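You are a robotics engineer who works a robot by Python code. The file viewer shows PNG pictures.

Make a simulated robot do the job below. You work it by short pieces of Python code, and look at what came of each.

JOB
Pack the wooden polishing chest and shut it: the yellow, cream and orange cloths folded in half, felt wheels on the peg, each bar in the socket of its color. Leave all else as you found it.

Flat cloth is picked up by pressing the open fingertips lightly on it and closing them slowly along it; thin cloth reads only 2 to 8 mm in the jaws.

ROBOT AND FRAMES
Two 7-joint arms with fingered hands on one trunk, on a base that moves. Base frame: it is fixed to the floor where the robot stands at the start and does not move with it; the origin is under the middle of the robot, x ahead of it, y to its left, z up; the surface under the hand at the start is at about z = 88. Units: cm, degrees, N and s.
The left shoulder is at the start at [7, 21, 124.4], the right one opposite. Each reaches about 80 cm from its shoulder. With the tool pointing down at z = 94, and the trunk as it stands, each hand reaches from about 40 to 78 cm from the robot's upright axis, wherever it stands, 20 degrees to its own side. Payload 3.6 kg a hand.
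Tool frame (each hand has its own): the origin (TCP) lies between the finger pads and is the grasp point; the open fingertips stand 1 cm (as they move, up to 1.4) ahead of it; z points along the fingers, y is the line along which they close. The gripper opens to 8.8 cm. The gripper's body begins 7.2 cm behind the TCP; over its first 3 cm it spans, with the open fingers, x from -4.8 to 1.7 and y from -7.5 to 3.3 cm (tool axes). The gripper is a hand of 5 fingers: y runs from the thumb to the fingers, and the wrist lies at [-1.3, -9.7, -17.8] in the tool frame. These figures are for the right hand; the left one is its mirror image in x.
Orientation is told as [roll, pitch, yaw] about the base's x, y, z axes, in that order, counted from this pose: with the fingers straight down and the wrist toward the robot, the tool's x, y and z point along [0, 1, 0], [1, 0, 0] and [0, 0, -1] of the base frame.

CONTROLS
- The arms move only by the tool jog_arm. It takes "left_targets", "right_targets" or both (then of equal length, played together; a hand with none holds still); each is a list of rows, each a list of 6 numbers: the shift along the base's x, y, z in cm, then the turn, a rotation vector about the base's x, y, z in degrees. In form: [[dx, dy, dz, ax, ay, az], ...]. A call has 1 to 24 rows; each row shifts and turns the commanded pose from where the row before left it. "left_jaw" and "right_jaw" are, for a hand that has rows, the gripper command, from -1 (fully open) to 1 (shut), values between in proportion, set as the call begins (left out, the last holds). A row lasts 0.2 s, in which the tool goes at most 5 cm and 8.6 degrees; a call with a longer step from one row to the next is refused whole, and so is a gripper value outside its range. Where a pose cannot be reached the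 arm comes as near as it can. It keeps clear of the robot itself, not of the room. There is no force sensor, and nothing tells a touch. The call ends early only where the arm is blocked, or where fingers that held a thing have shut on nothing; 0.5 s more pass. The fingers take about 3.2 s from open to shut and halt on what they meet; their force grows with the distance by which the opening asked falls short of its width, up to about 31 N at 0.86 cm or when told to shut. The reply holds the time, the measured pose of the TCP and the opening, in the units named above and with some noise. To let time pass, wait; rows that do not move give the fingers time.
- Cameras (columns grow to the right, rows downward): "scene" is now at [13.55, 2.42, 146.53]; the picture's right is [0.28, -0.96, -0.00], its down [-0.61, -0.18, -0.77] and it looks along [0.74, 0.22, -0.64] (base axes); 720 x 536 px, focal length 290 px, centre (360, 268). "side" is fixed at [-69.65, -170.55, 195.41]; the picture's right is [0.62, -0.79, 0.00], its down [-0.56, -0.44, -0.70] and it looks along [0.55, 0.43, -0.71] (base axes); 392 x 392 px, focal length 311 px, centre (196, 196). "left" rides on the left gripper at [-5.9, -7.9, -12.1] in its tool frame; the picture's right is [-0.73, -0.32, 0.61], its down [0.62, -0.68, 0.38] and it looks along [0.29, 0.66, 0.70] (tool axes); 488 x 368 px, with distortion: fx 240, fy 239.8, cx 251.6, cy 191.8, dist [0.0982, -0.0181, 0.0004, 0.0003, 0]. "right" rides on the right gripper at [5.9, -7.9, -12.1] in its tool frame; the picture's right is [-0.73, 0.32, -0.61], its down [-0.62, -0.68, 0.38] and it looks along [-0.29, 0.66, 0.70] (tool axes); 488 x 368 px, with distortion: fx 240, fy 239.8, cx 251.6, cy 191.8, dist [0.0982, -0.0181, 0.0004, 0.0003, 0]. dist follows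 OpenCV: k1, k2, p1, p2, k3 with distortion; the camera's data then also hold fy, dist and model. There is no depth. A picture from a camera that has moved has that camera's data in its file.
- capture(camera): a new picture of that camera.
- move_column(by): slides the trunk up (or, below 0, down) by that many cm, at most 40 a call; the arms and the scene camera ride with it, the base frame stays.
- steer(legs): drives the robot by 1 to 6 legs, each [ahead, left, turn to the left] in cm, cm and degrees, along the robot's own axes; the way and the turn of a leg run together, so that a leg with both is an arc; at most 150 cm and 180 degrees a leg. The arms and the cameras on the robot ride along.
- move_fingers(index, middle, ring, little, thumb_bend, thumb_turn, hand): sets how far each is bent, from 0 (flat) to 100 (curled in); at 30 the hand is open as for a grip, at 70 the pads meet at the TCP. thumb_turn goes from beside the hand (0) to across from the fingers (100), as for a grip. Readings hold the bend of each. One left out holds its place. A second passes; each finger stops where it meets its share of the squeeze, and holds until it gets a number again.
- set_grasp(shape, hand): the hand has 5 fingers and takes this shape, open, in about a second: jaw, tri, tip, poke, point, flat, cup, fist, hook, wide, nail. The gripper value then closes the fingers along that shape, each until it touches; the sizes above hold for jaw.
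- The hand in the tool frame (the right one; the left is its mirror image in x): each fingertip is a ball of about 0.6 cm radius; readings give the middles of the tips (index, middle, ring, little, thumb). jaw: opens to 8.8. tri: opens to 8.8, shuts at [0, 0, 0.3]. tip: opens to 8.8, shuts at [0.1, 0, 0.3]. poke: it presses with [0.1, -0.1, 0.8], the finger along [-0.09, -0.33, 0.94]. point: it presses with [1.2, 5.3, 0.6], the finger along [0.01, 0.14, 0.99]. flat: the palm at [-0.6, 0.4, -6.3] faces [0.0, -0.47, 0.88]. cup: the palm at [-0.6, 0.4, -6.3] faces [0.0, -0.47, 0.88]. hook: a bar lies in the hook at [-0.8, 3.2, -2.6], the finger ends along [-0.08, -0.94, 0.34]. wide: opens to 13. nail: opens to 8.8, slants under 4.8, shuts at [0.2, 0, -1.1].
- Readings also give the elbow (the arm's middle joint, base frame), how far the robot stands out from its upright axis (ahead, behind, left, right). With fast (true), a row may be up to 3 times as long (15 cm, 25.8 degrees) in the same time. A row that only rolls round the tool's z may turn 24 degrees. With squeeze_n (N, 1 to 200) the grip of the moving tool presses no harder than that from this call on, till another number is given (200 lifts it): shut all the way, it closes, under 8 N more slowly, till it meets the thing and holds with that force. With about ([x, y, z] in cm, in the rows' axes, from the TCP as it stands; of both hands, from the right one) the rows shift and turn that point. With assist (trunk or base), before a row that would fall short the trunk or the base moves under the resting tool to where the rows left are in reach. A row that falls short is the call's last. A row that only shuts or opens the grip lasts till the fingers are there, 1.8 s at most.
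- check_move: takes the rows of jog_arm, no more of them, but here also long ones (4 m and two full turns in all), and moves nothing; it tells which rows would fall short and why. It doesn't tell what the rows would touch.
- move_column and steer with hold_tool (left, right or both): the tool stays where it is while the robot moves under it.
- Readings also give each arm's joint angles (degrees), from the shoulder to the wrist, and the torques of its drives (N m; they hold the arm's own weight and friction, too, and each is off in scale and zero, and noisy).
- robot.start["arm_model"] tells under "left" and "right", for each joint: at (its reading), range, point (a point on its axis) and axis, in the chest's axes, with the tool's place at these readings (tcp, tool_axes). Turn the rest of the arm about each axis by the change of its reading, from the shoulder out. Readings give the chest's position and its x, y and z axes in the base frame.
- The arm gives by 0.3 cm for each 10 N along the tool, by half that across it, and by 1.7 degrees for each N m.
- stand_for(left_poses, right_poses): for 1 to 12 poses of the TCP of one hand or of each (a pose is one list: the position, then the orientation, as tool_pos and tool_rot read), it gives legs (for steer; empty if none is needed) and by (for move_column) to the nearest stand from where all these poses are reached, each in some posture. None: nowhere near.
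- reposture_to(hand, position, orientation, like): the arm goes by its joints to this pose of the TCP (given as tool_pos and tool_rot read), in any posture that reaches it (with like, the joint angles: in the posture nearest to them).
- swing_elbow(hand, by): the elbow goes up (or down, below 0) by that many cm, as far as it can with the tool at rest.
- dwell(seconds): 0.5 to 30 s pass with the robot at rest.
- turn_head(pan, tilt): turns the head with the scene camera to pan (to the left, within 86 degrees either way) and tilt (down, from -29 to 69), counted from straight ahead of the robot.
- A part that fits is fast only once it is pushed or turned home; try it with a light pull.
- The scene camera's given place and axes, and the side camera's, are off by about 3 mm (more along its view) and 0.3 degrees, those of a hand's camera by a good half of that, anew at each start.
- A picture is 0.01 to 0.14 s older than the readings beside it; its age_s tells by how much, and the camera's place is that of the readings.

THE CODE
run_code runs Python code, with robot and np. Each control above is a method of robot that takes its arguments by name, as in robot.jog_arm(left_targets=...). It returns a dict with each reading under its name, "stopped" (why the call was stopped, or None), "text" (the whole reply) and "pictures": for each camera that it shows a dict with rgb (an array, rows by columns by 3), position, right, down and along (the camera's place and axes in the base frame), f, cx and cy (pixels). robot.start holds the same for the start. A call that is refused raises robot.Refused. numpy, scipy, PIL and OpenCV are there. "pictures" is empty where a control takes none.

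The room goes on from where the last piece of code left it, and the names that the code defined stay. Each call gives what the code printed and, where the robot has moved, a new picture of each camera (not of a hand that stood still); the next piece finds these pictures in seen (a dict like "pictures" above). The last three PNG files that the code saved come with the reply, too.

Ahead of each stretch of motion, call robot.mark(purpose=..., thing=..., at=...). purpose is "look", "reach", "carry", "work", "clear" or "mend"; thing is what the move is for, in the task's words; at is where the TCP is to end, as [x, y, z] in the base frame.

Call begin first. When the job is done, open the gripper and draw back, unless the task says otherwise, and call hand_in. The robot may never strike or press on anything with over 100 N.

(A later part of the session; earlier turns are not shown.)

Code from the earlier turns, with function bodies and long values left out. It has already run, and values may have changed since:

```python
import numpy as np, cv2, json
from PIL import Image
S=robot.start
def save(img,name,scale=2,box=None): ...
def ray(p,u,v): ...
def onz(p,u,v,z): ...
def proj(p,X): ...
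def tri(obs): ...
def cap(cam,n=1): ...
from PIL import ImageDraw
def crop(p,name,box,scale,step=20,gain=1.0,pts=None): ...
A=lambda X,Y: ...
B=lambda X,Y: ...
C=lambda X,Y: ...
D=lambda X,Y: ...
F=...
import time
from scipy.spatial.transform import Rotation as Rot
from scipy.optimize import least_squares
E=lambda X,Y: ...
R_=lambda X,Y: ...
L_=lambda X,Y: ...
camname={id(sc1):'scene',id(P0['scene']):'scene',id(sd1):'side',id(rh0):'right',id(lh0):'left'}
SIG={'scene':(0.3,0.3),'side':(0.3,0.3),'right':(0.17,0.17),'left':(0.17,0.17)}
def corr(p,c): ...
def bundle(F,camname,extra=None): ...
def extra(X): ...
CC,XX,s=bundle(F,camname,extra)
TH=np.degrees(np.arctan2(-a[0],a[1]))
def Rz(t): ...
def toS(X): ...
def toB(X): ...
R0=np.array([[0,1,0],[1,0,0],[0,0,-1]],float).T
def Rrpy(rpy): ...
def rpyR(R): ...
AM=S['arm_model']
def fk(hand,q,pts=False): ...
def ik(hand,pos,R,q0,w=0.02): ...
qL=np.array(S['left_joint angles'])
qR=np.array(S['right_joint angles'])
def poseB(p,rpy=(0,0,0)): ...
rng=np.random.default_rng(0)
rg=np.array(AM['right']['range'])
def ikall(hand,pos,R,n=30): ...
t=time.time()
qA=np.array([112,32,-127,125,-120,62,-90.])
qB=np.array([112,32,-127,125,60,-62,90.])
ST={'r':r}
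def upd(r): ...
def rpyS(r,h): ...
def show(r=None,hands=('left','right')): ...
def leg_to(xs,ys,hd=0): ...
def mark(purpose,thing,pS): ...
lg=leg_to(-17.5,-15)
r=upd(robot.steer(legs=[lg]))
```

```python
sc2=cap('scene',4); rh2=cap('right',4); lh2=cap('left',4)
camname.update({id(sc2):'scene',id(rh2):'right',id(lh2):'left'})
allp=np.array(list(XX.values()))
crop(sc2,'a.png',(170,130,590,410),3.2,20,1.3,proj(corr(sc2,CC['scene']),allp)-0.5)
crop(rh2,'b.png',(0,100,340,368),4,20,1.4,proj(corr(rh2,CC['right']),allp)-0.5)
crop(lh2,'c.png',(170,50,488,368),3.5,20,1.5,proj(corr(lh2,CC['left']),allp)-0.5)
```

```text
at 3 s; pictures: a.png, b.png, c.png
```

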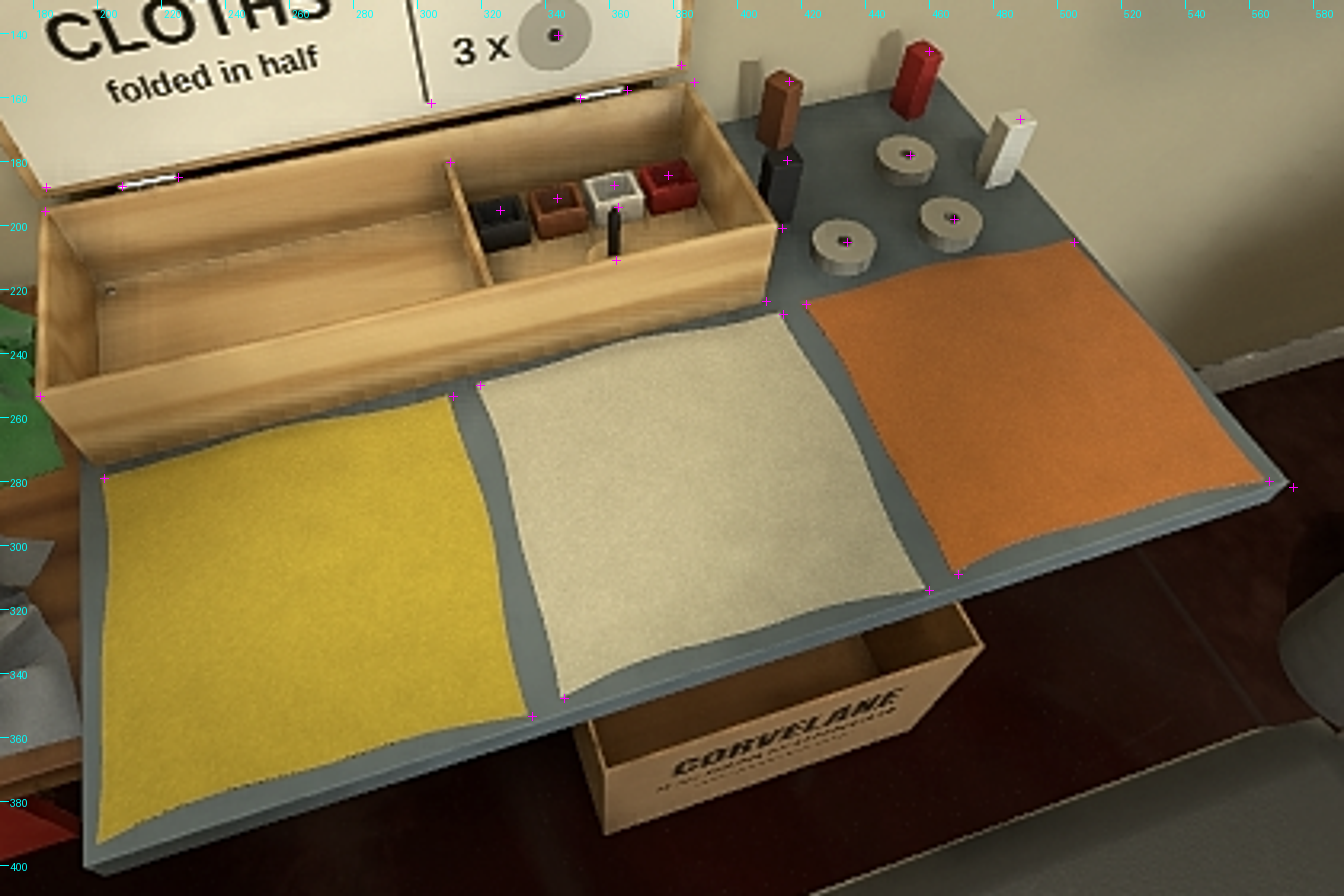

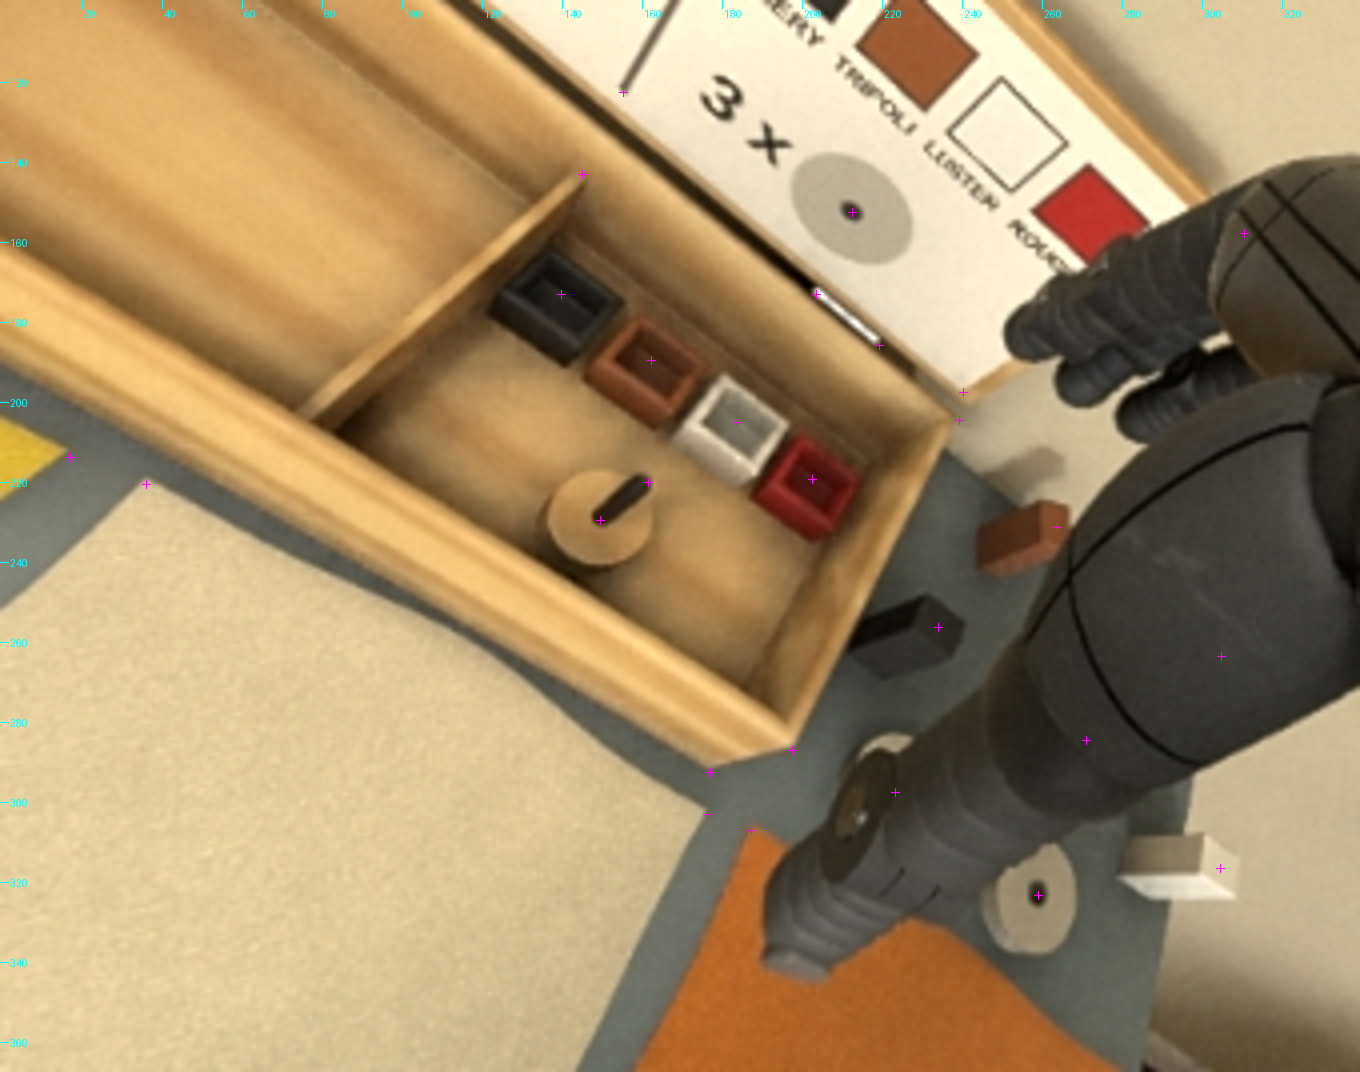

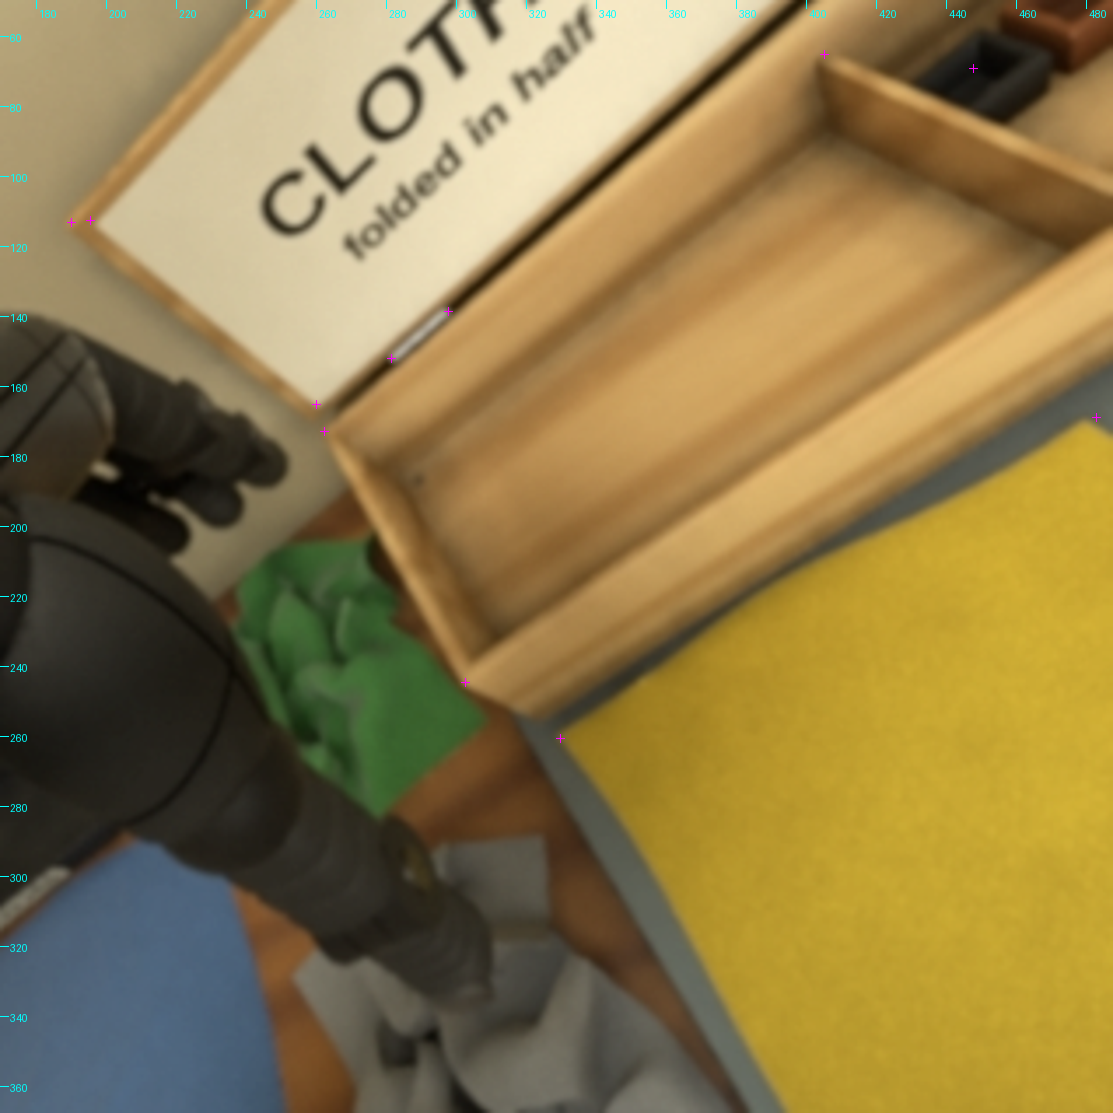

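```python
G=lambda X,Y:(sc2,170+X/3.2,130+Y/3.2)
H=lambda X,Y:(rh2,X/4,100+Y/4)
I_=lambda X,Y:(lh2,170+X/3.5,50+Y/3.5)
add={'yel FL':[G(103,479),I_(560,737)],'yel FR':[G(448,395),H(69,451),I_(1086,418)],'yel NR':[G(530,714)],
'cr FL':[G(479,381),H(148,479)],'cr FR':[G(780,313),H(708,809)],'cr NL':[G(561,697)],'cr NR':[G(926,589)],
'or FL':[G(806,301),H(754,824)],'or FR':[G(1071,240)],'or NL':[G(957,572)],'or NR':[G(1265,481)],
'wheel1':[G(844,241)],'wheel2':[G(952,218),H(1038,893)],'wheel3':[G(907,154)],'lid wheel':[G(555,35),H(851,211)],
'line bot':[G(427,102),H(625,91)],'hingeR l':[G(579,98),H(817,292)],'hingeR r':[G(625,89),H(878,342)],
'hingeL l':[G(123,186),I_(394,360)],'hingeL r':[G(176,178),I_(447,310)],'label BL':[I_(317,405)],'label TL':[I_(91,224)],
'chest FL top':[G(35,394),I_(464,682)],'chest FR top':[G(777,226),H(793,744)],'chest FR bot':[G(765,301),H(714,767)],
'chest BL top':[G(41,208),I_(326,432)],'chest BR top':[G(688,84),H(953,419)],
'peg base':[H(600,517)],'white top':[G(1018,118),H(1220,867)],'black top':[G(783,157),H(937,622)],'brown top':[G(784,79)],'red top':[G(925,50)],
'sock red':[G(669,174),H(811,478)],'sock white':[G(613,184),H(735,421)],'sock brown':[G(557,196),H(649,360)],'sock black':[G(499,209),H(560,293)]}
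for k,v in add.items(): F[k]+=v
F['peg tip']=[o for o in F['peg tip']]
CC,XX,s=bundle(F,camname,extra)
print(CC)
for k in XX: print(k,'S',toS(XX[k]))
def cam(p,name): return corr(p,CC[name])
def ortho(p,z,xr,yr,ppc=14,name=None,gain=1.2,grid=5):
    xs=np.arange(xr[1],xr[0],-1/ppc)-0.5/ppc; ys=np.arange(yr[1],yr[0],-1/ppc)-0.5/ppc
    Y,X=np.meshgrid(ys,xs); Pw=(Rz(TH)@np.stack([X.ravel(),Y.ravel(),np.full(X.size,z)])).T
    uv=proj(p,Pw).astype(np.float32)-0.5
    im=cv2.remap(p['rgb'],uv[:,0].reshape(X.shape),uv[:,1].reshape(X.shape),cv2.INTER_CUBIC)
    if name:
        I=Image.fromarray(np.clip(im*float(gain),0,255).astype(np.uint8)); d=ImageDraw.Draw(I,'RGBA')
        for x in np.arange(np.ceil(xr[0]/grid)*grid,xr[1],grid):
            d.line([0,(xr[1]-x)*ppc,I.width,(xr[1]-x)*ppc],fill=(0,255,255,70)); d.text((2,(xr[1]-x)*ppc),'%g'%x,fill=(0,255,255))
        for y in np.arange(np.ceil(yr[0]/grid)*grid,yr[1],grid):
            d.line([(yr[1]-y)*ppc,0,(yr[1]-y)*ppc,I.height],fill=(0,255,255,70)); d.text(((yr[1]-y)*ppc+2,2),'%g'%y,fill=(0,255,255))
        I.save(name)
    return im,X,Y
ZC=XX['yel FL'][2]
im,X,Y=ortho(cam(sc2,'scene'),ZC,(8,64),(-78,12),15,'a.png')
hsv=cv2.cvtColor(im,cv2.COLOR_RGB2HSV)
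for n,yr in (('yel',(-20.2,7)),('cr',(-47.3,-20.2)),('or',(-74.5,-47.3))):
    m=(im[...,0].astype(int)-im[...,2]>12)&(X<39.4)&(X>12.6)&(Y>yr[0])&(Y<yr[1])
    print(n,X[m].mean(),Y[m].mean(),m.sum()/225)
    for dy in (-9,0,9):
        mm=m&(np.abs(Y-(Y[m].mean()+dy))<1); print('   ',dy,X[mm].min().round(1),X[mm].max().round(1),X[mm].mean().round(2))
```

```text
{'scene': array([ 0.37, -0.05,  0.11,  0.24,  0.15, -0.06]), 'side': array([-0.19, -0.17,  1.13,  0.08, -0.27,  0.12]), 'right': array([-0.08,  0.15, -0.16, -0.05, -0.02,  0.15]), 'left': array([ 0.01,  0.2 , -0.28, -0.09, -0.06,  0.08])}
chest FR top S [ 39.7  -45.17  96.84]
chest FR bot S [ 39.66 -45.28  88.9 ]
chest FL top S [39.86  6.04 96.84]
chest BL top S [57.73  5.97 96.84]
chest BR top S [ 57.79 -45.19  96.83]
lid TR S [ 59.61 -45.45 115.54]
lid TL S [ 60.92   6.33 114.66]
yel FL S [38.48  5.54 88.77]
yel FR S [ 38.17 -19.12  88.78]
yel NR S [ 13.17 -18.51  88.78]
cr FL S [ 38.55 -21.39  88.78]
cr FR S [ 38.17 -46.04  88.77]
cr NL S [ 13.62 -20.62  88.77]
cr NR S [ 13.22 -45.31  88.77]
or FL S [ 38.54 -48.3   88.77]
or FR S [ 38.1  -72.87  88.78]
or NL S [ 13.66 -47.78  88.77]
or NR S [ 13.28 -72.26  88.77]
shelf NR S [ 12.56 -74.37  88.05]
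wheel1 S [ 42.74 -53.6   90.15]
wheel2 S [ 42.5  -63.52  90.11]
wheel3 S [ 50.94 -63.79  90.15]
black top S [ 48.66 -49.87  94.9 ]
brown top S [ 57.73 -54.07  95.22]
red top S [ 58.05 -67.97  95.12]
white top S [ 47.07 -70.62  95.12]
divider B S [ 56.98 -23.97  94.5 ]
lid wheel S [ 58.47 -33.89 102.82]
line bot S [ 58.43 -23.43  99.15]
hingeR l S [ 58.13 -35.48  97.12]
hingeR r S [ 58.26 -39.5   97.01]
hingeL l S [58.37  0.26 96.93]
hingeL r S [58.19 -3.73 97.07]
label BL S [58.55  5.21 98.04]
label TL S [ 58.57   5.09 115.2 ]
label BR S [ 58.23 -44.24  98.39]
peg base S [ 45.09 -34.34  91.6 ]
peg tip S [ 45.29 -34.45  96.83]
sock red S [ 52.4  -41.35  92.37]
sock white S [ 52.36 -36.54  92.56]
sock brown S [ 52.33 -31.63  92.52]
sock black S [ 52.27 -26.8   92.63]
yel 26.455801744946545 -6.639118629617723 639.4755555555555
    -9 13.2 39.4 25.99
    0 13.8 39.4 26.6
    9 13.9 39.4 26.56
cr 26.480291159753826 -33.49200454833891 627.9866666666667
    -9 13.4 39.4 26.08
    0 14.0 39.4 26.67
    9 14.0 39.4 26.51
or 26.519132453043504 -60.95627160625799 665.1022222222222
    -9 13.2 38.6 25.98
    0 13.8 39.4 26.6
    9 14.0 39.0 26.55
at 3 s; pictures: a.png
```

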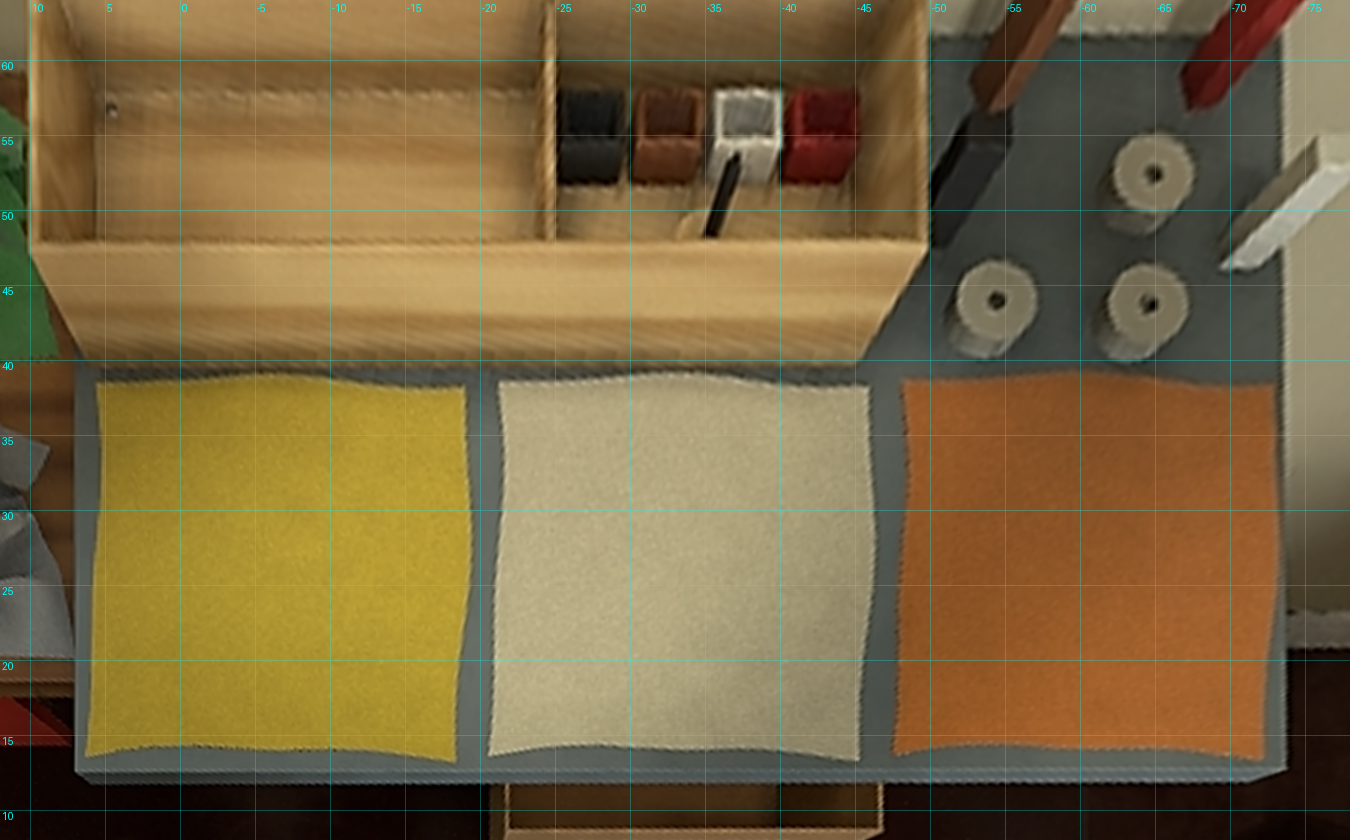

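```python
standof={id(sc2):1,id(rh2):1,id(lh2):1}
def shift(p,d):
    q=dict(p); R=Rz(d[2]); c=np.array([45,-20,0.])
    q['position']=R@(np.array(p['position'])-c)+c+np.array([d[0],d[1],0])
    for k in ('right','down','along'): q[k]=R@np.array(p[k])
    return q
def bundle2(F,extra=None,ns=1,sb=(0.5,0.5,0.3),pix=0.5):
    keys=list(F); cams=['scene','side','right','left']; n0=24+3*ns
    x0=np.concatenate([np.zeros(n0)]+[tri(F[k])[0] for k in keys])
    views={}
    for i,k in enumerate(keys):
        for p,u,v in F[k]: views.setdefault(id(p),(p,[],[])); views[id(p)][1].append(i); views[id(p)][2].append((u,v))
    def res(x):
        cc={c:x[6*i:6*i+6] for i,c in enumerate(cams)}; out=[]
        for c in cams: out+=list(cc[c][:3]/SIG[c][0]/np.array([1,1,1.5]))+list(cc[c][3:]/SIG[c][1])
        bs=x[24:n0].reshape(-1,3); out+=list((bs/np.array(sb)).ravel())
        Xa=x[n0:].reshape(-1,3)
        for i,(p,idx,uv) in views.items():
            q=corr(p,cc[camname[i]])
            if standof.get(i,0): q=shift(q,bs[standof[i]-1])
            e=((proj(q,Xa[idx])-np.array(uv))/pix).ravel()
            out+=list(np.sign(e)*np.sqrt(2*(np.sqrt(1+e*e)-1)))
        if extra: out+=extra(dict(zip(keys,Xa)))
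        return np.array(out)
    s=least_squares(res,x0)
    return {c:s.x[6*i:6*i+6] for i,c in enumerate(cams)},dict(zip(keys,s.x[n0:].reshape(-1,3))),s.x[24:n0].reshape(-1,3),s
for sb in ((0.02,0.02,0.02),(0.5,0.5,0.3)):
    CC,XX,BS,s=bundle2(F,extra,sb=sb)
    cov=np.linalg.inv(s.jac.T@s.jac); i=27+3*list(F).index('yel FL')
    print(sb,s.cost,CC,BS); print('yel FL',toS(XX['yel FL']),np.sqrt(np.diag(cov)[i:i+3]),'rim',toS(XX['chest FR top']))
```

```text
(0.02, 0.02, 0.02) 72.74231895601301 {'scene': array([ 0.35, -0.05,  0.13,  0.25,  0.16, -0.07]), 'side': array([-0.18, -0.15,  0.53,  0.03, -0.23,  0.12]), 'right': array([-0.07,  0.12, -0.12, -0.06, -0.02,  0.13]), 'left': array([-0.  ,  0.18, -0.23, -0.1 , -0.05,  0.08])} [[-0.01 -0.02 -0.01]]
yel FL [38.52  5.54 88.7 ] [0.09 0.1  0.19] rim [ 39.74 -45.22  96.79]
(0.5, 0.5, 0.3) 66.77123950007208 {'scene': array([ 0.36, -0.09,  0.15,  0.26,  0.16, -0.08]), 'side': array([-0.02,  0.  ,  0.1 , -0.04, -0.12,  0.12]), 'right': array([0.05, 0.06, 0.12, 0.02, 0.06, 0.13]), 'left': array([-0.05,  0.1 ,  0.  , -0.09, -0.11,  0.04])} [[-0.14 -0.17 -0.05]]
yel FL [38.77  5.58 88.27] [0.11 0.11 0.22] rim [ 40.02 -45.61  96.38]
at 3 s; pictures: none, as the robot has not moved
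```

```python
from scipy.spatial.transform import Slerp
from scipy.interpolate import PchipInterpolator
CMD={}
def meas(h,r=None):
    r=r or ST['r']; return toS(r[h+'_tool_pos']), Rz(-TH)@Rrpy(r[h+'_tool_rot'])
def jawv(w): return float(np.clip(1-2*w/8.8,-1,1))
def plan(wps,v=4.0,w=7.0,base='meas',n=None,smooth=True):
    """wps: {hand:[(posS,rpyS or R),...]} -> rows; v per segment or scalar"""
    hs=list(wps); K=len(wps[hs[0]]); seq={}
    for h in hs:
        p0,Ra=meas(h) if base=='meas' or h not in CMD else CMD[h]
        seq[h]=[(p0,Ra)]+[(np.array(p,float),(np.array(o) if np.shape(o)==(3,3) else Rrpy(o))) for p,o in wps[h]]
    vs=np.broadcast_to(v,(K,)); ns=[]
    for k in range(K):
        d=max(np.linalg.norm(seq[h][k+1][0]-seq[h][k][0]) for h in hs)
        a=max(np.degrees(Rot.from_matrix(seq[h][k+1][1]@seq[h][k][1].T).magnitude()) for h in hs)
        ns.append(max(1,int(np.ceil(max(d/vs[k],a/w)-1e-6))) if n is None or n[k] is None else n[k])
    T=np.concatenate([[0],np.cumsum(ns)]); tt=np.arange(T[-1]+1); rows={}; path={}
    for h in hs:
        Pw=np.array([s[0] for s in seq[h]])
        Pp=PchipInterpolator(T,Pw)(tt) if smooth and K>1 else np.stack([np.interp(tt,T,Pw[:,i]) for i in range(3)],1)
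        if np.linalg.norm(np.diff(Pp,axis=0),axis=1).max()>4.95: Pp=np.stack([np.interp(tt,T,Pw[:,i]) for i in range(3)],1)
        Rs=Slerp(T,Rot.from_matrix([s[1] for s in seq[h]]))(tt)
        rows[h]=[[float(x) for x in np.round(np.concatenate([toB(Pp[i+1]-Pp[i]),toB(np.degrees((Rs[i+1]*Rs[i].inv()).as_rotvec()))]),4)] for i in range(len(tt)-1)]
        path[h]=(Pp,Rs)
    return rows,{h:seq[h][-1] for h in hs},path
def go(wps,jaw=None,check=False,v=4.0,w=7.0,base='meas',n=None,smooth=True,quiet=False,**kw):
    rows,end,path=plan(wps,v,w,base,n,smooth)
    args={h+'_targets':rows[h] for h in rows}
    if check:
        r=robot.check_move(**args); print('rows',len(next(iter(rows.values()))),r['text']); return r
    if jaw is not None:
        for h in rows: args[h+'_jaw']=jaw[h] if isinstance(jaw,dict) else jaw
    r=upd(robot.jog_arm(**args,**kw)); CMD.update(end)
    if not quiet: show(r,list(rows))
    return r
pb=poseB([26.2,-19,108])
mark('reach','yellow cloth',[26.2,-15.6,89.5])
q1,e,mg=ik('right',np.array([43.5,-4,-16.4]),R0,qA); print(q1,e,mg)
r=upd(robot.reposture_to(hand='right',position=[float(x) for x in pb[:3]],orientation=[float(x) for x in pb[3:]],like=[float(x) for x in q1])); show()
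```

```text
[ 127.3    21.66 -123.95  128.2  -112.15   63.8   -68.37] 0.0027966518829194297 15.804972333463212
t 8.3 stopped None base S [-17.26 -15.15] 0.22 chest z 124.35
  left S [ 30.97   1.19 119.51] [-0.1   0.1  -0.08] w 8.78 q [137.2, 48.6, -118.9, 122.0, 84.4, -68.4, 72.8]
     bend [30.0, 30.0, 30.0, 30.0, 30.0, 97.0] tq [6.57, -3.25, 3.96, -2.73, -0.44, 0.1, -0.06]
  right S [ 26.17 -18.99 107.95] [-0.1   0.1   0.12] w 8.78 q [126.2, 22.8, -122.1, 129.4, -112.5, 66.1, -68.5]
     bend [30.0, 30.0, 30.0, 30.0, 30.0, 97.0] tq [10.3, 1.28, 4.82, -1.81, -0.33, 0.17, -0.02]
at 8 s; pictures: scene, right, left, side
```

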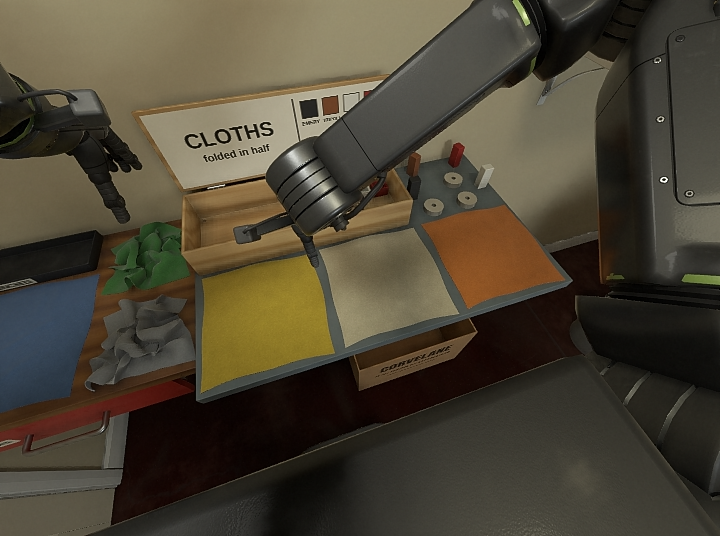

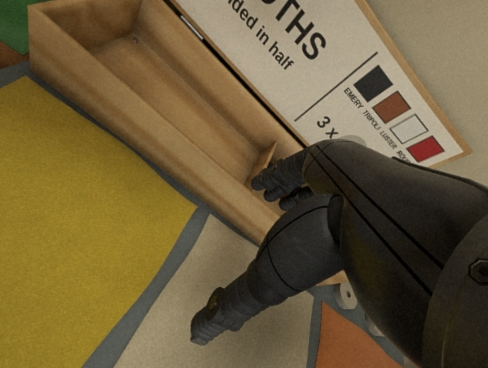

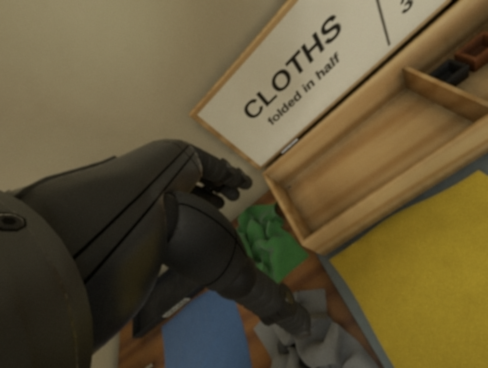

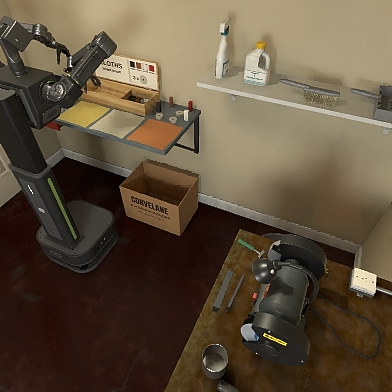

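```python
sc3=cap('scene',3); rh3=cap('right',4)
camname.update({id(sc3):'scene',id(rh3):'right'}); standof.update({id(sc3):1,id(rh3):1})
print(toS(onz(cam(sc3,'scene'),233.5,236,121)),toS(rh3['position']))
crop(sc3,'a.png',(220,120,400,290),6,10,1.6)
crop(rh3,'b.png',(0,0,488,368),2.8,20,1.5,proj(cam(rh3,'right'),np.array(list(XX.values())))-0.5)
I0=(0,0,0)
go({'left':[([26.45,2.4,96],I0),([26.45,2.4,89.5],I0)],'right':[([26.2,-15.6,96],I0),([26.2,-15.6,89.5],I0)]},check=True)
go({'left':[([26.45,2.4,89.5],I0),([26.45,2.4,110],I0),([44,-0.2,110],I0),([52,-0.2,91],I0)],'right':[([26.2,-15.6,89.5],I0),([26.2,-15.6,110],I0),([44,-18.2,110],I0),([52,-18.2,91],I0)]},check=True,n=[6,5,5,5])
```

```text
[ 17.59 -11.16 121.  ] [ 18.22 -13.   120.08]
rows 8 every row is in reach
left fingertips at the last pose, as now bent (base frame): [[30.0, 8.9, 89.4], [29.8, 10.3, 89.3], [29.5, 11.6, 89.6], [29.0, 12.9, 91.2], [20.2, 7.1, 89.5]]
right fingertips at the last pose, as now bent (base frame): [[33.8, -7.7, 89.3], [34.2, -9.0, 89.2], [34.5, -10.4, 89.5], [34.6, -11.7, 91.1], [24.2, -10.4, 89.4]]
rows 21 every row is in reach
left fingertips at the last pose, as now bent (base frame): [[55.5, 12.2, 90.9], [55.3, 13.6, 90.8], [55.0, 14.9, 91.1], [54.5, 16.1, 92.7], [45.7, 10.4, 91.0]]
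right fingertips at the last pose, as now bent (base frame): [[59.5, -4.4, 90.8], [59.9, -5.7, 90.7], [60.2, -7.1, 91.0], [60.3, -8.4, 92.6], [50.0, -7.1, 90.9]]
at 8 s; pictures: scene, side, a.png, b.png
```

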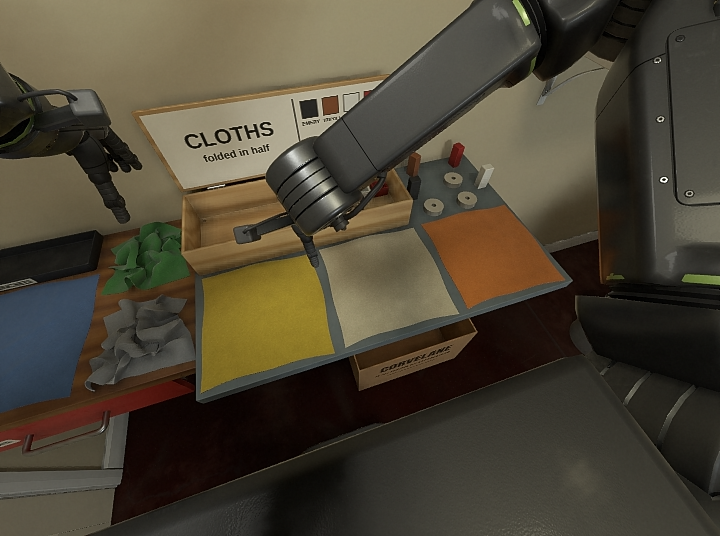

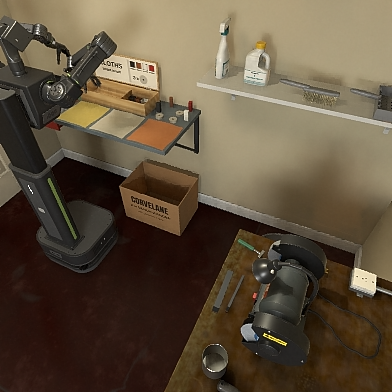

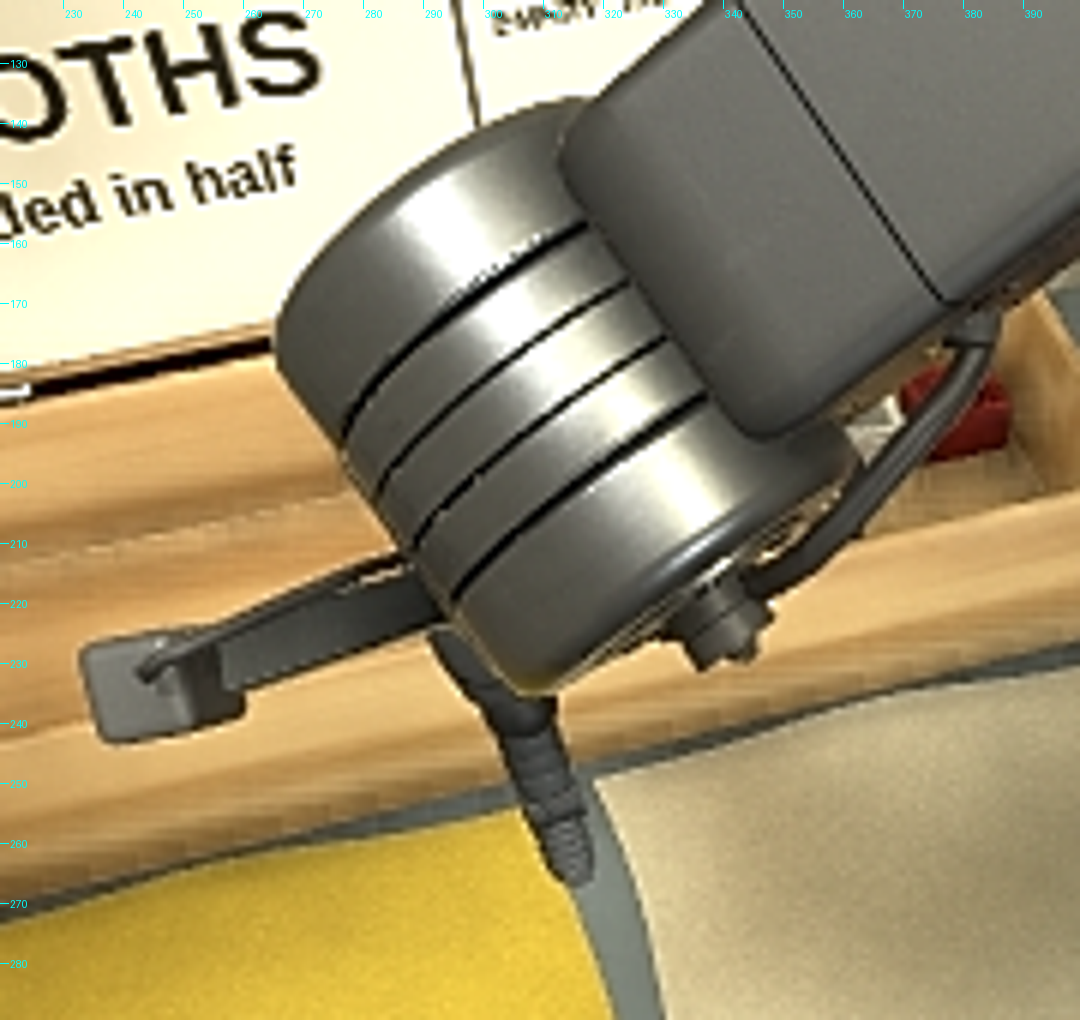

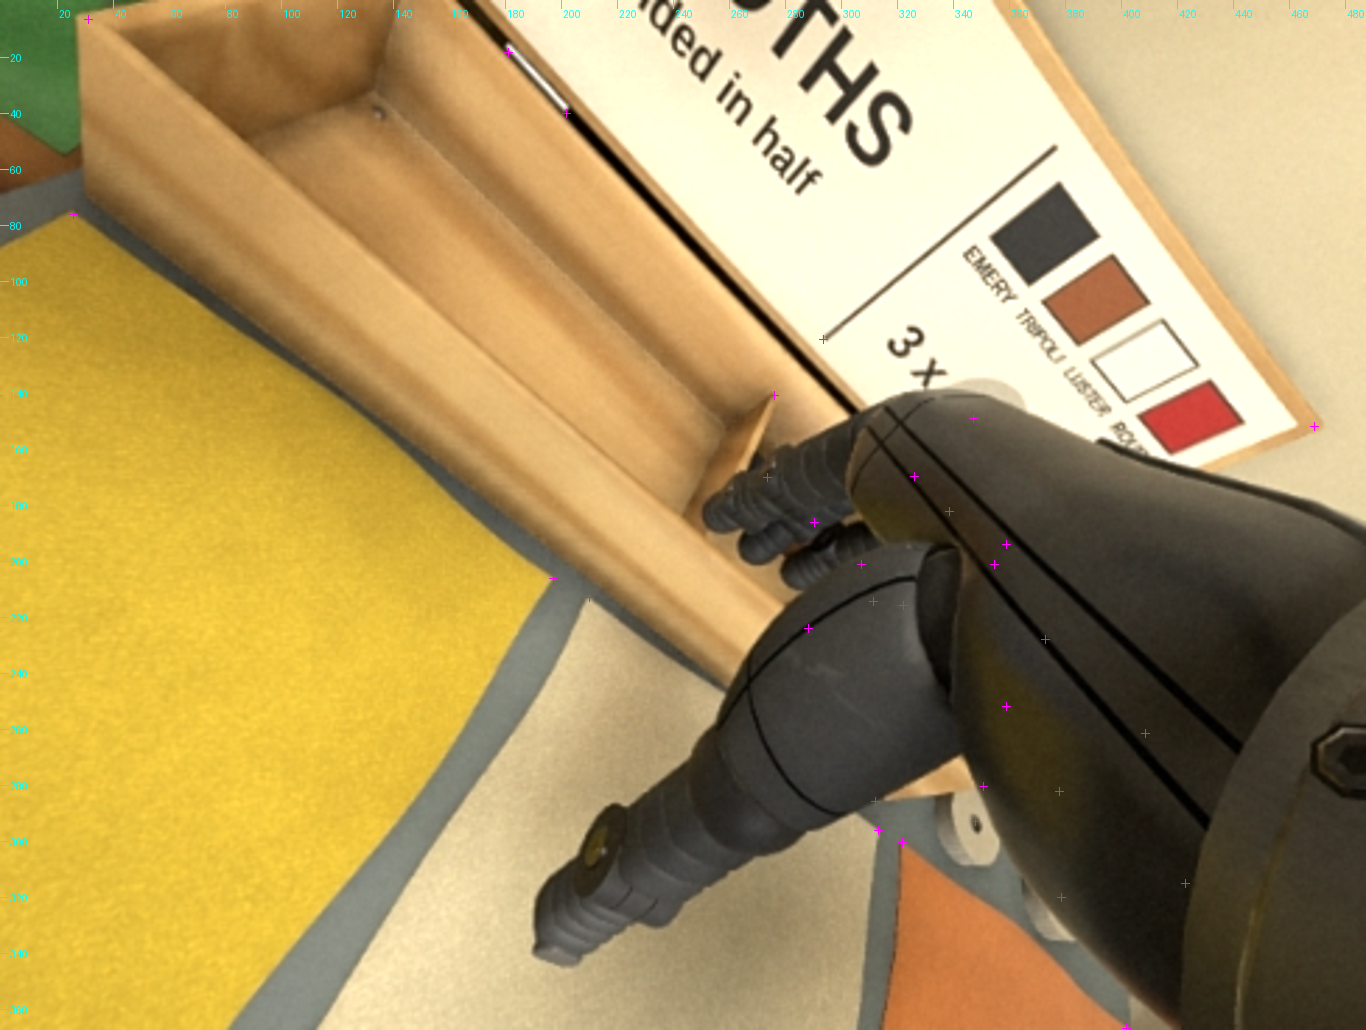

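```python
mark('reach','yellow cloth',[26.2,-15.3,89.5])
r=go({'left':[([26.5,2.1,92],I0)],'right':[([26.25,-15.3,92],I0)]},jaw=jawv(5.0),v=3.5)
print(r['left_fingertips'],r['right_fingertips'])
```

```text
t 11.2 stopped None base S [-17.26 -15.15] 0.22 chest z 124.25
  left S [26.39  2.04 92.09] [-0.1   0.2   0.02] w 5.07 q [92.9, 51.4, -125.2, 130.3, 27.7, -65.6, 101.2]
     bend [47.0, 47.0, 47.0, 47.0, 47.0, 100.0] tq [7.11, -0.63, 3.72, 2.02, -0.38, -0.16, -0.07]
  right S [ 26.36 -15.3   92.06] [-0.1   0.1   0.12] w 5.11 q [100.2, 10.7, -128.7, 117.6, -136.7, 69.7, -54.8]
     bend [47.0, 47.0, 47.0, 47.0, 47.0, 99.0] tq [10.87, 1.32, 4.78, -0.18, -0.35, 0.22, -0.03]
[[-0.54, 3.09, 0.44], [0.88, 3.11, 0.32], [2.24, 3.04, 0.0], [3.6, 3.28, -1.0], [-0.01, -3.16, 0.27]] [[0.52, 3.12, 0.43], [-0.92, 3.04, 0.21], [-2.33, 3.14, 0.03], [-3.58, 3.25, -1.02], [0.02, -3.21, 0.34]]
at 11 s; pictures: scene, right, left, side
```

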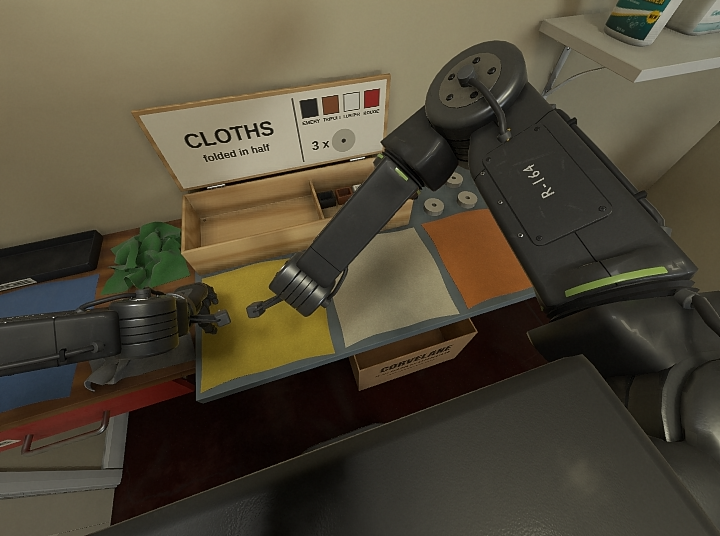

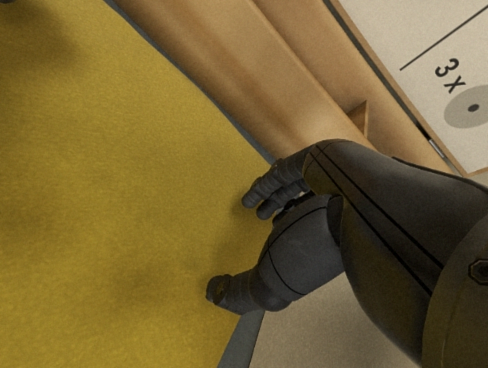

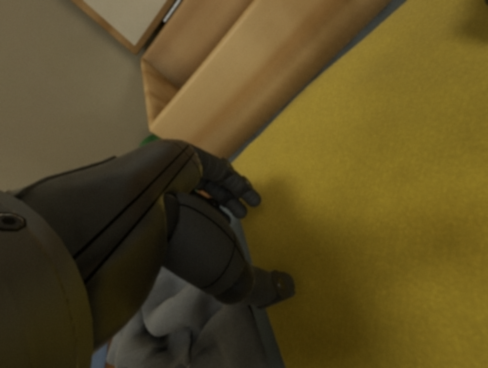

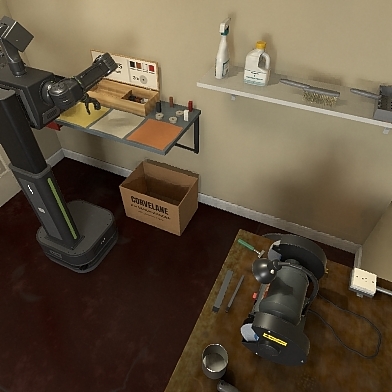

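```python
rh4=cap('right',4); lh4=cap('left',4)
camname.update({id(rh4):'right',id(lh4):'left'}); standof.update({id(rh4):1,id(lh4):1})
def edge_prof(p,z,kind):
    ppc=20
    if kind=='far': im,X,Y=ortho(p,z,(36.5,39.9),(-17,4),ppc)
    elif kind=='right': im,X,Y=ortho(p,z,(18,36),(-20.3,-16.5),ppc)
    else: im,X,Y=ortho(p,z,(18,36),(3.5,7),ppc)
    f=im.astype(float); c=(f[...,0]-f[...,2])/(f.sum(2)+1)
    if kind=='far': c=c[::-1].T; t=X[::-1,0]; s=Y[0]
    elif kind=='right': t=Y[0]; s=X[:,0]
    else: c=c[:,::-1]; t=Y[0,::-1]; s=X[:,0]
    out=[]
    for row in c:
        a=row[:10].mean()
        if a<0.25: out.append(np.nan); continue
        k=np.where(row<a*0.62)[0]
        out.append(t[k[0]] if len(k) else np.nan)
    return s,np.array(out)
V={'sc2':cam(sc2,'scene'),'rh3':cam(rh3,'right'),'rh4':cam(rh4,'right'),'lh4':cam(lh4,'left'),'lh2':cam(lh2,'left')}
for z in (88.0,88.3,88.6):
    print('z',z)
    for kind,locs in (('far',(2,-2,-6,-10,-14)),('right',(20,23,26,33)),('left',(20,23,26,33))):
        for n,p in V.items():
            s_,e=edge_prof(p,z,kind)
            v=[np.nanmedian(e[np.abs(s_-l)<0.5]) if np.isfinite(e[np.abs(s_-l)<0.5]).any() else np.nan for l in locs]
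            if np.isfinite(v).any(): print('  ',kind,n,np.round(v,2))
```

```text
z 88.0
   far sc2 [39.45 39.68 39.6  39.4  38.93]
   far rh3 [39.18 39.4  39.63 39.33 38.75]
   far rh4 [39.43 39.58 39.78 39.48 38.93]
   far lh4 [39.43 39.63 39.88 39.53 38.98]
   far lh2 [39.33 39.53 39.78 39.43 38.83]
   right sc2 [-18.58 -18.93 -19.33 -19.18]
   right rh3 [-18.88 -19.28 -19.63 -19.48]
   right rh4 [-18.03 -19.43 -18.2     nan]
   right lh4 [  nan   nan   nan -17.5]
   left sc2 [6.13 6.08 5.98 5.48]
   left rh4 [ nan  nan  nan 4.28]
   left lh4 [4.9  6.03 4.63 3.53]
   left lh2 [ nan 5.08 5.98 5.43]
z 88.3
   far sc2 [39.23 39.35 39.6  39.18 38.65]
   far rh3 [38.98 39.18 39.43 39.13 38.55]
   far rh4 [38.98 39.18 39.38 39.08 38.55]
   far lh4 [39.03 39.23 39.58 39.15 38.58]
   far lh2 [39.2  39.43 39.68 39.3  38.73]
   right sc2 [-18.58 -18.93 -19.33 -19.13]
   right rh3 [-18.83 -19.23 -19.58 -19.38]
   right rh4 [-17.93 -19.28 -18.15    nan]
   right lh4 [   nan    nan    nan -17.23]
   left sc2 [6.03 5.98 5.83 5.33]
   left rh4 [ nan  nan  nan 3.98]
   left lh4 [4.8  5.83 4.55  nan]
   left lh2 [ nan 4.98 5.93 5.38]
z 88.6
   far sc2 [38.93 38.95 39.68 38.95 38.43]
   far rh3 [38.73 38.98 39.23 38.93 38.38]
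   far rh4 [38.58 38.78 38.98 38.68 38.18]
   far lh4 [38.65 38.83 39.18 38.73 38.23]
   far lh2 [39.08 39.28 39.58 39.18 38.63]
   right sc2 [-18.63 -18.98 -19.33 -19.13]
   right rh3 [-18.78 -19.18 -19.53 -19.33]
   right rh4 [-17.95 -19.08 -18.15    nan]
   right lh4 [   nan    nan    nan -16.98]
   left sc2 [5.88 5.83 5.73 5.18]
   left lh4 [4.83 5.68 4.63 3.53]
   left lh2 [ nan 5.   5.83 5.28]
at 11 s; pictures: none, as the robot has not moved
```

```python
r=go({'left':[([26.6,2.1,89.7],I0),([26.6,2.1,89.0],I0)],'right':[([26.2,-15.3,89.7],I0),([26.2,-15.3,89.0],I0)]},n=[2,2])
print(r['left_fingertips'],r['right_fingertips'])
```

```text
t 12.5 stopped None base S [-17.26 -15.15] 0.22 chest z 124.26
  left S [26.63  2.11 89.08] [ 0.1  -0.2   0.02] w 5.07 q [87.7, 49.8, -125.4, 126.5, 22.6, -64.4, 103.1]
     bend [47.0, 47.0, 47.0, 47.0, 47.0, 100.0] tq [6.13, 0.58, 2.77, 2.33, -0.07, -0.07, -0.04]
  right S [ 26.22 -15.31  89.05] [ 0.3  -0.1  -0.38] w 5.11 q [95.7, 9.6, -130.7, 114.8, -141.1, 69.6, -52.5]
     bend [47.0, 47.0, 47.0, 47.0, 47.0, 99.0] tq [10.43, 0.7, 3.96, 0.56, -0.18, 0.13, 0.01]
[[-0.54, 3.09, 0.44], [0.88, 3.11, 0.32], [2.24, 3.04, 0.0], [3.6, 3.28, -1.0], [0.0, -3.03, 0.24]] [[0.52, 3.12, 0.43], [-0.92, 3.04, 0.21], [-2.33, 3.14, 0.03], [-3.58, 3.25, -1.02], [0.02, -3.21, 0.34]]
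at 12 s; pictures: scene, right, left, side
```

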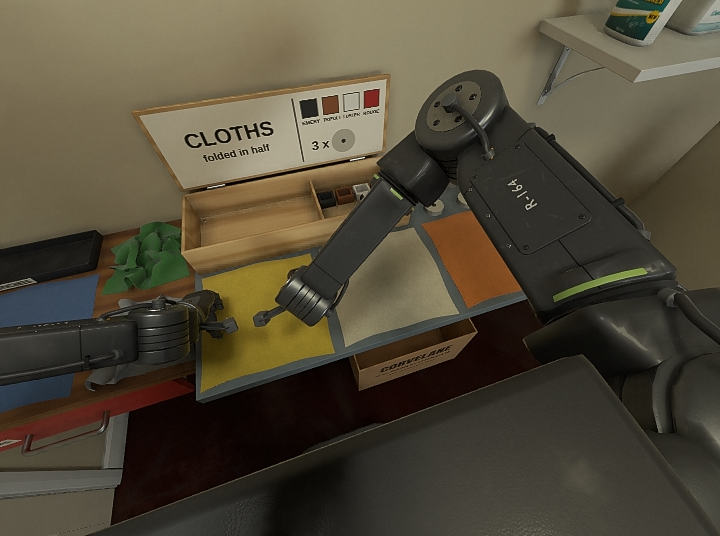

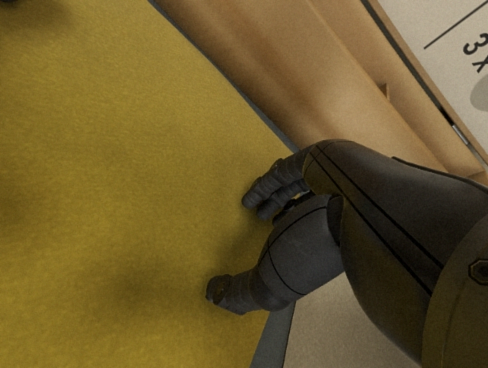

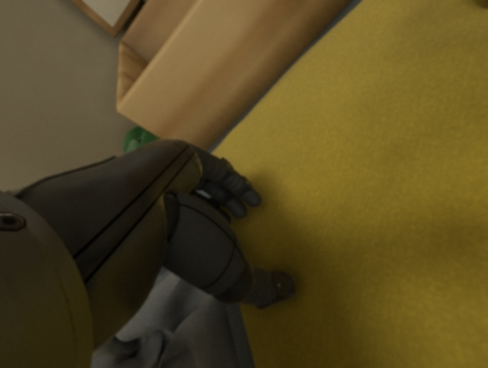

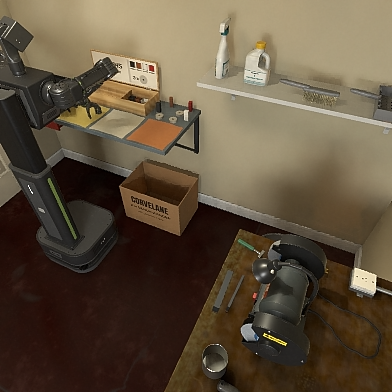

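```python
mark('work','yellow cloth',[26.2,-15.3,88.8])
r=go({'left':[([26.6,2.1,88.8],I0),([26.6,2.1,88.8],I0)],'right':[([26.2,-15.3,88.8],I0),([26.2,-15.3,88.8],I0)]},n=[1,9],base='cmd',jaw=1.0)
print(r['left_fingertips'],r['right_fingertips'])
```

```text
t 15.1 stopped None base S [-17.27 -15.14] 0.22 chest z 124.26
  left S [26.66  2.21 89.02] [ 0.   -0.3   0.02] w 0.7 q [87.6, 49.8, -125.3, 126.3, 22.4, -64.3, 103.2]
     bend [69.0, 72.0, 71.0, 71.0, 67.0, 100.0] tq [4.71, -0.76, 2.31, 2.45, 0.15, 0.27, -0.04]
  right S [ 26.2  -15.23  88.95] [ 0.3  -0.1  -0.38] w 0.74 q [95.5, 9.5, -130.7, 114.6, -141.2, 69.5, -52.4]
     bend [70.0, 72.0, 70.0, 69.0, 70.0, 100.0] tq [9.53, 0.95, 3.45, 1.04, 0.25, -0.07, -0.08]
[[-0.49, 0.91, 0.31], [1.0, 0.21, 0.07], [2.24, 0.44, 0.13], [3.55, 0.47, -1.03], [-0.31, 0.12, -0.26]] [[0.46, 0.82, 0.21], [-0.92, 0.34, -0.04], [-2.32, 0.67, -0.03], [-3.53, 0.79, -1.06], [0.11, 0.68, -0.54]]
at 15 s; pictures: scene, right, left, side
```

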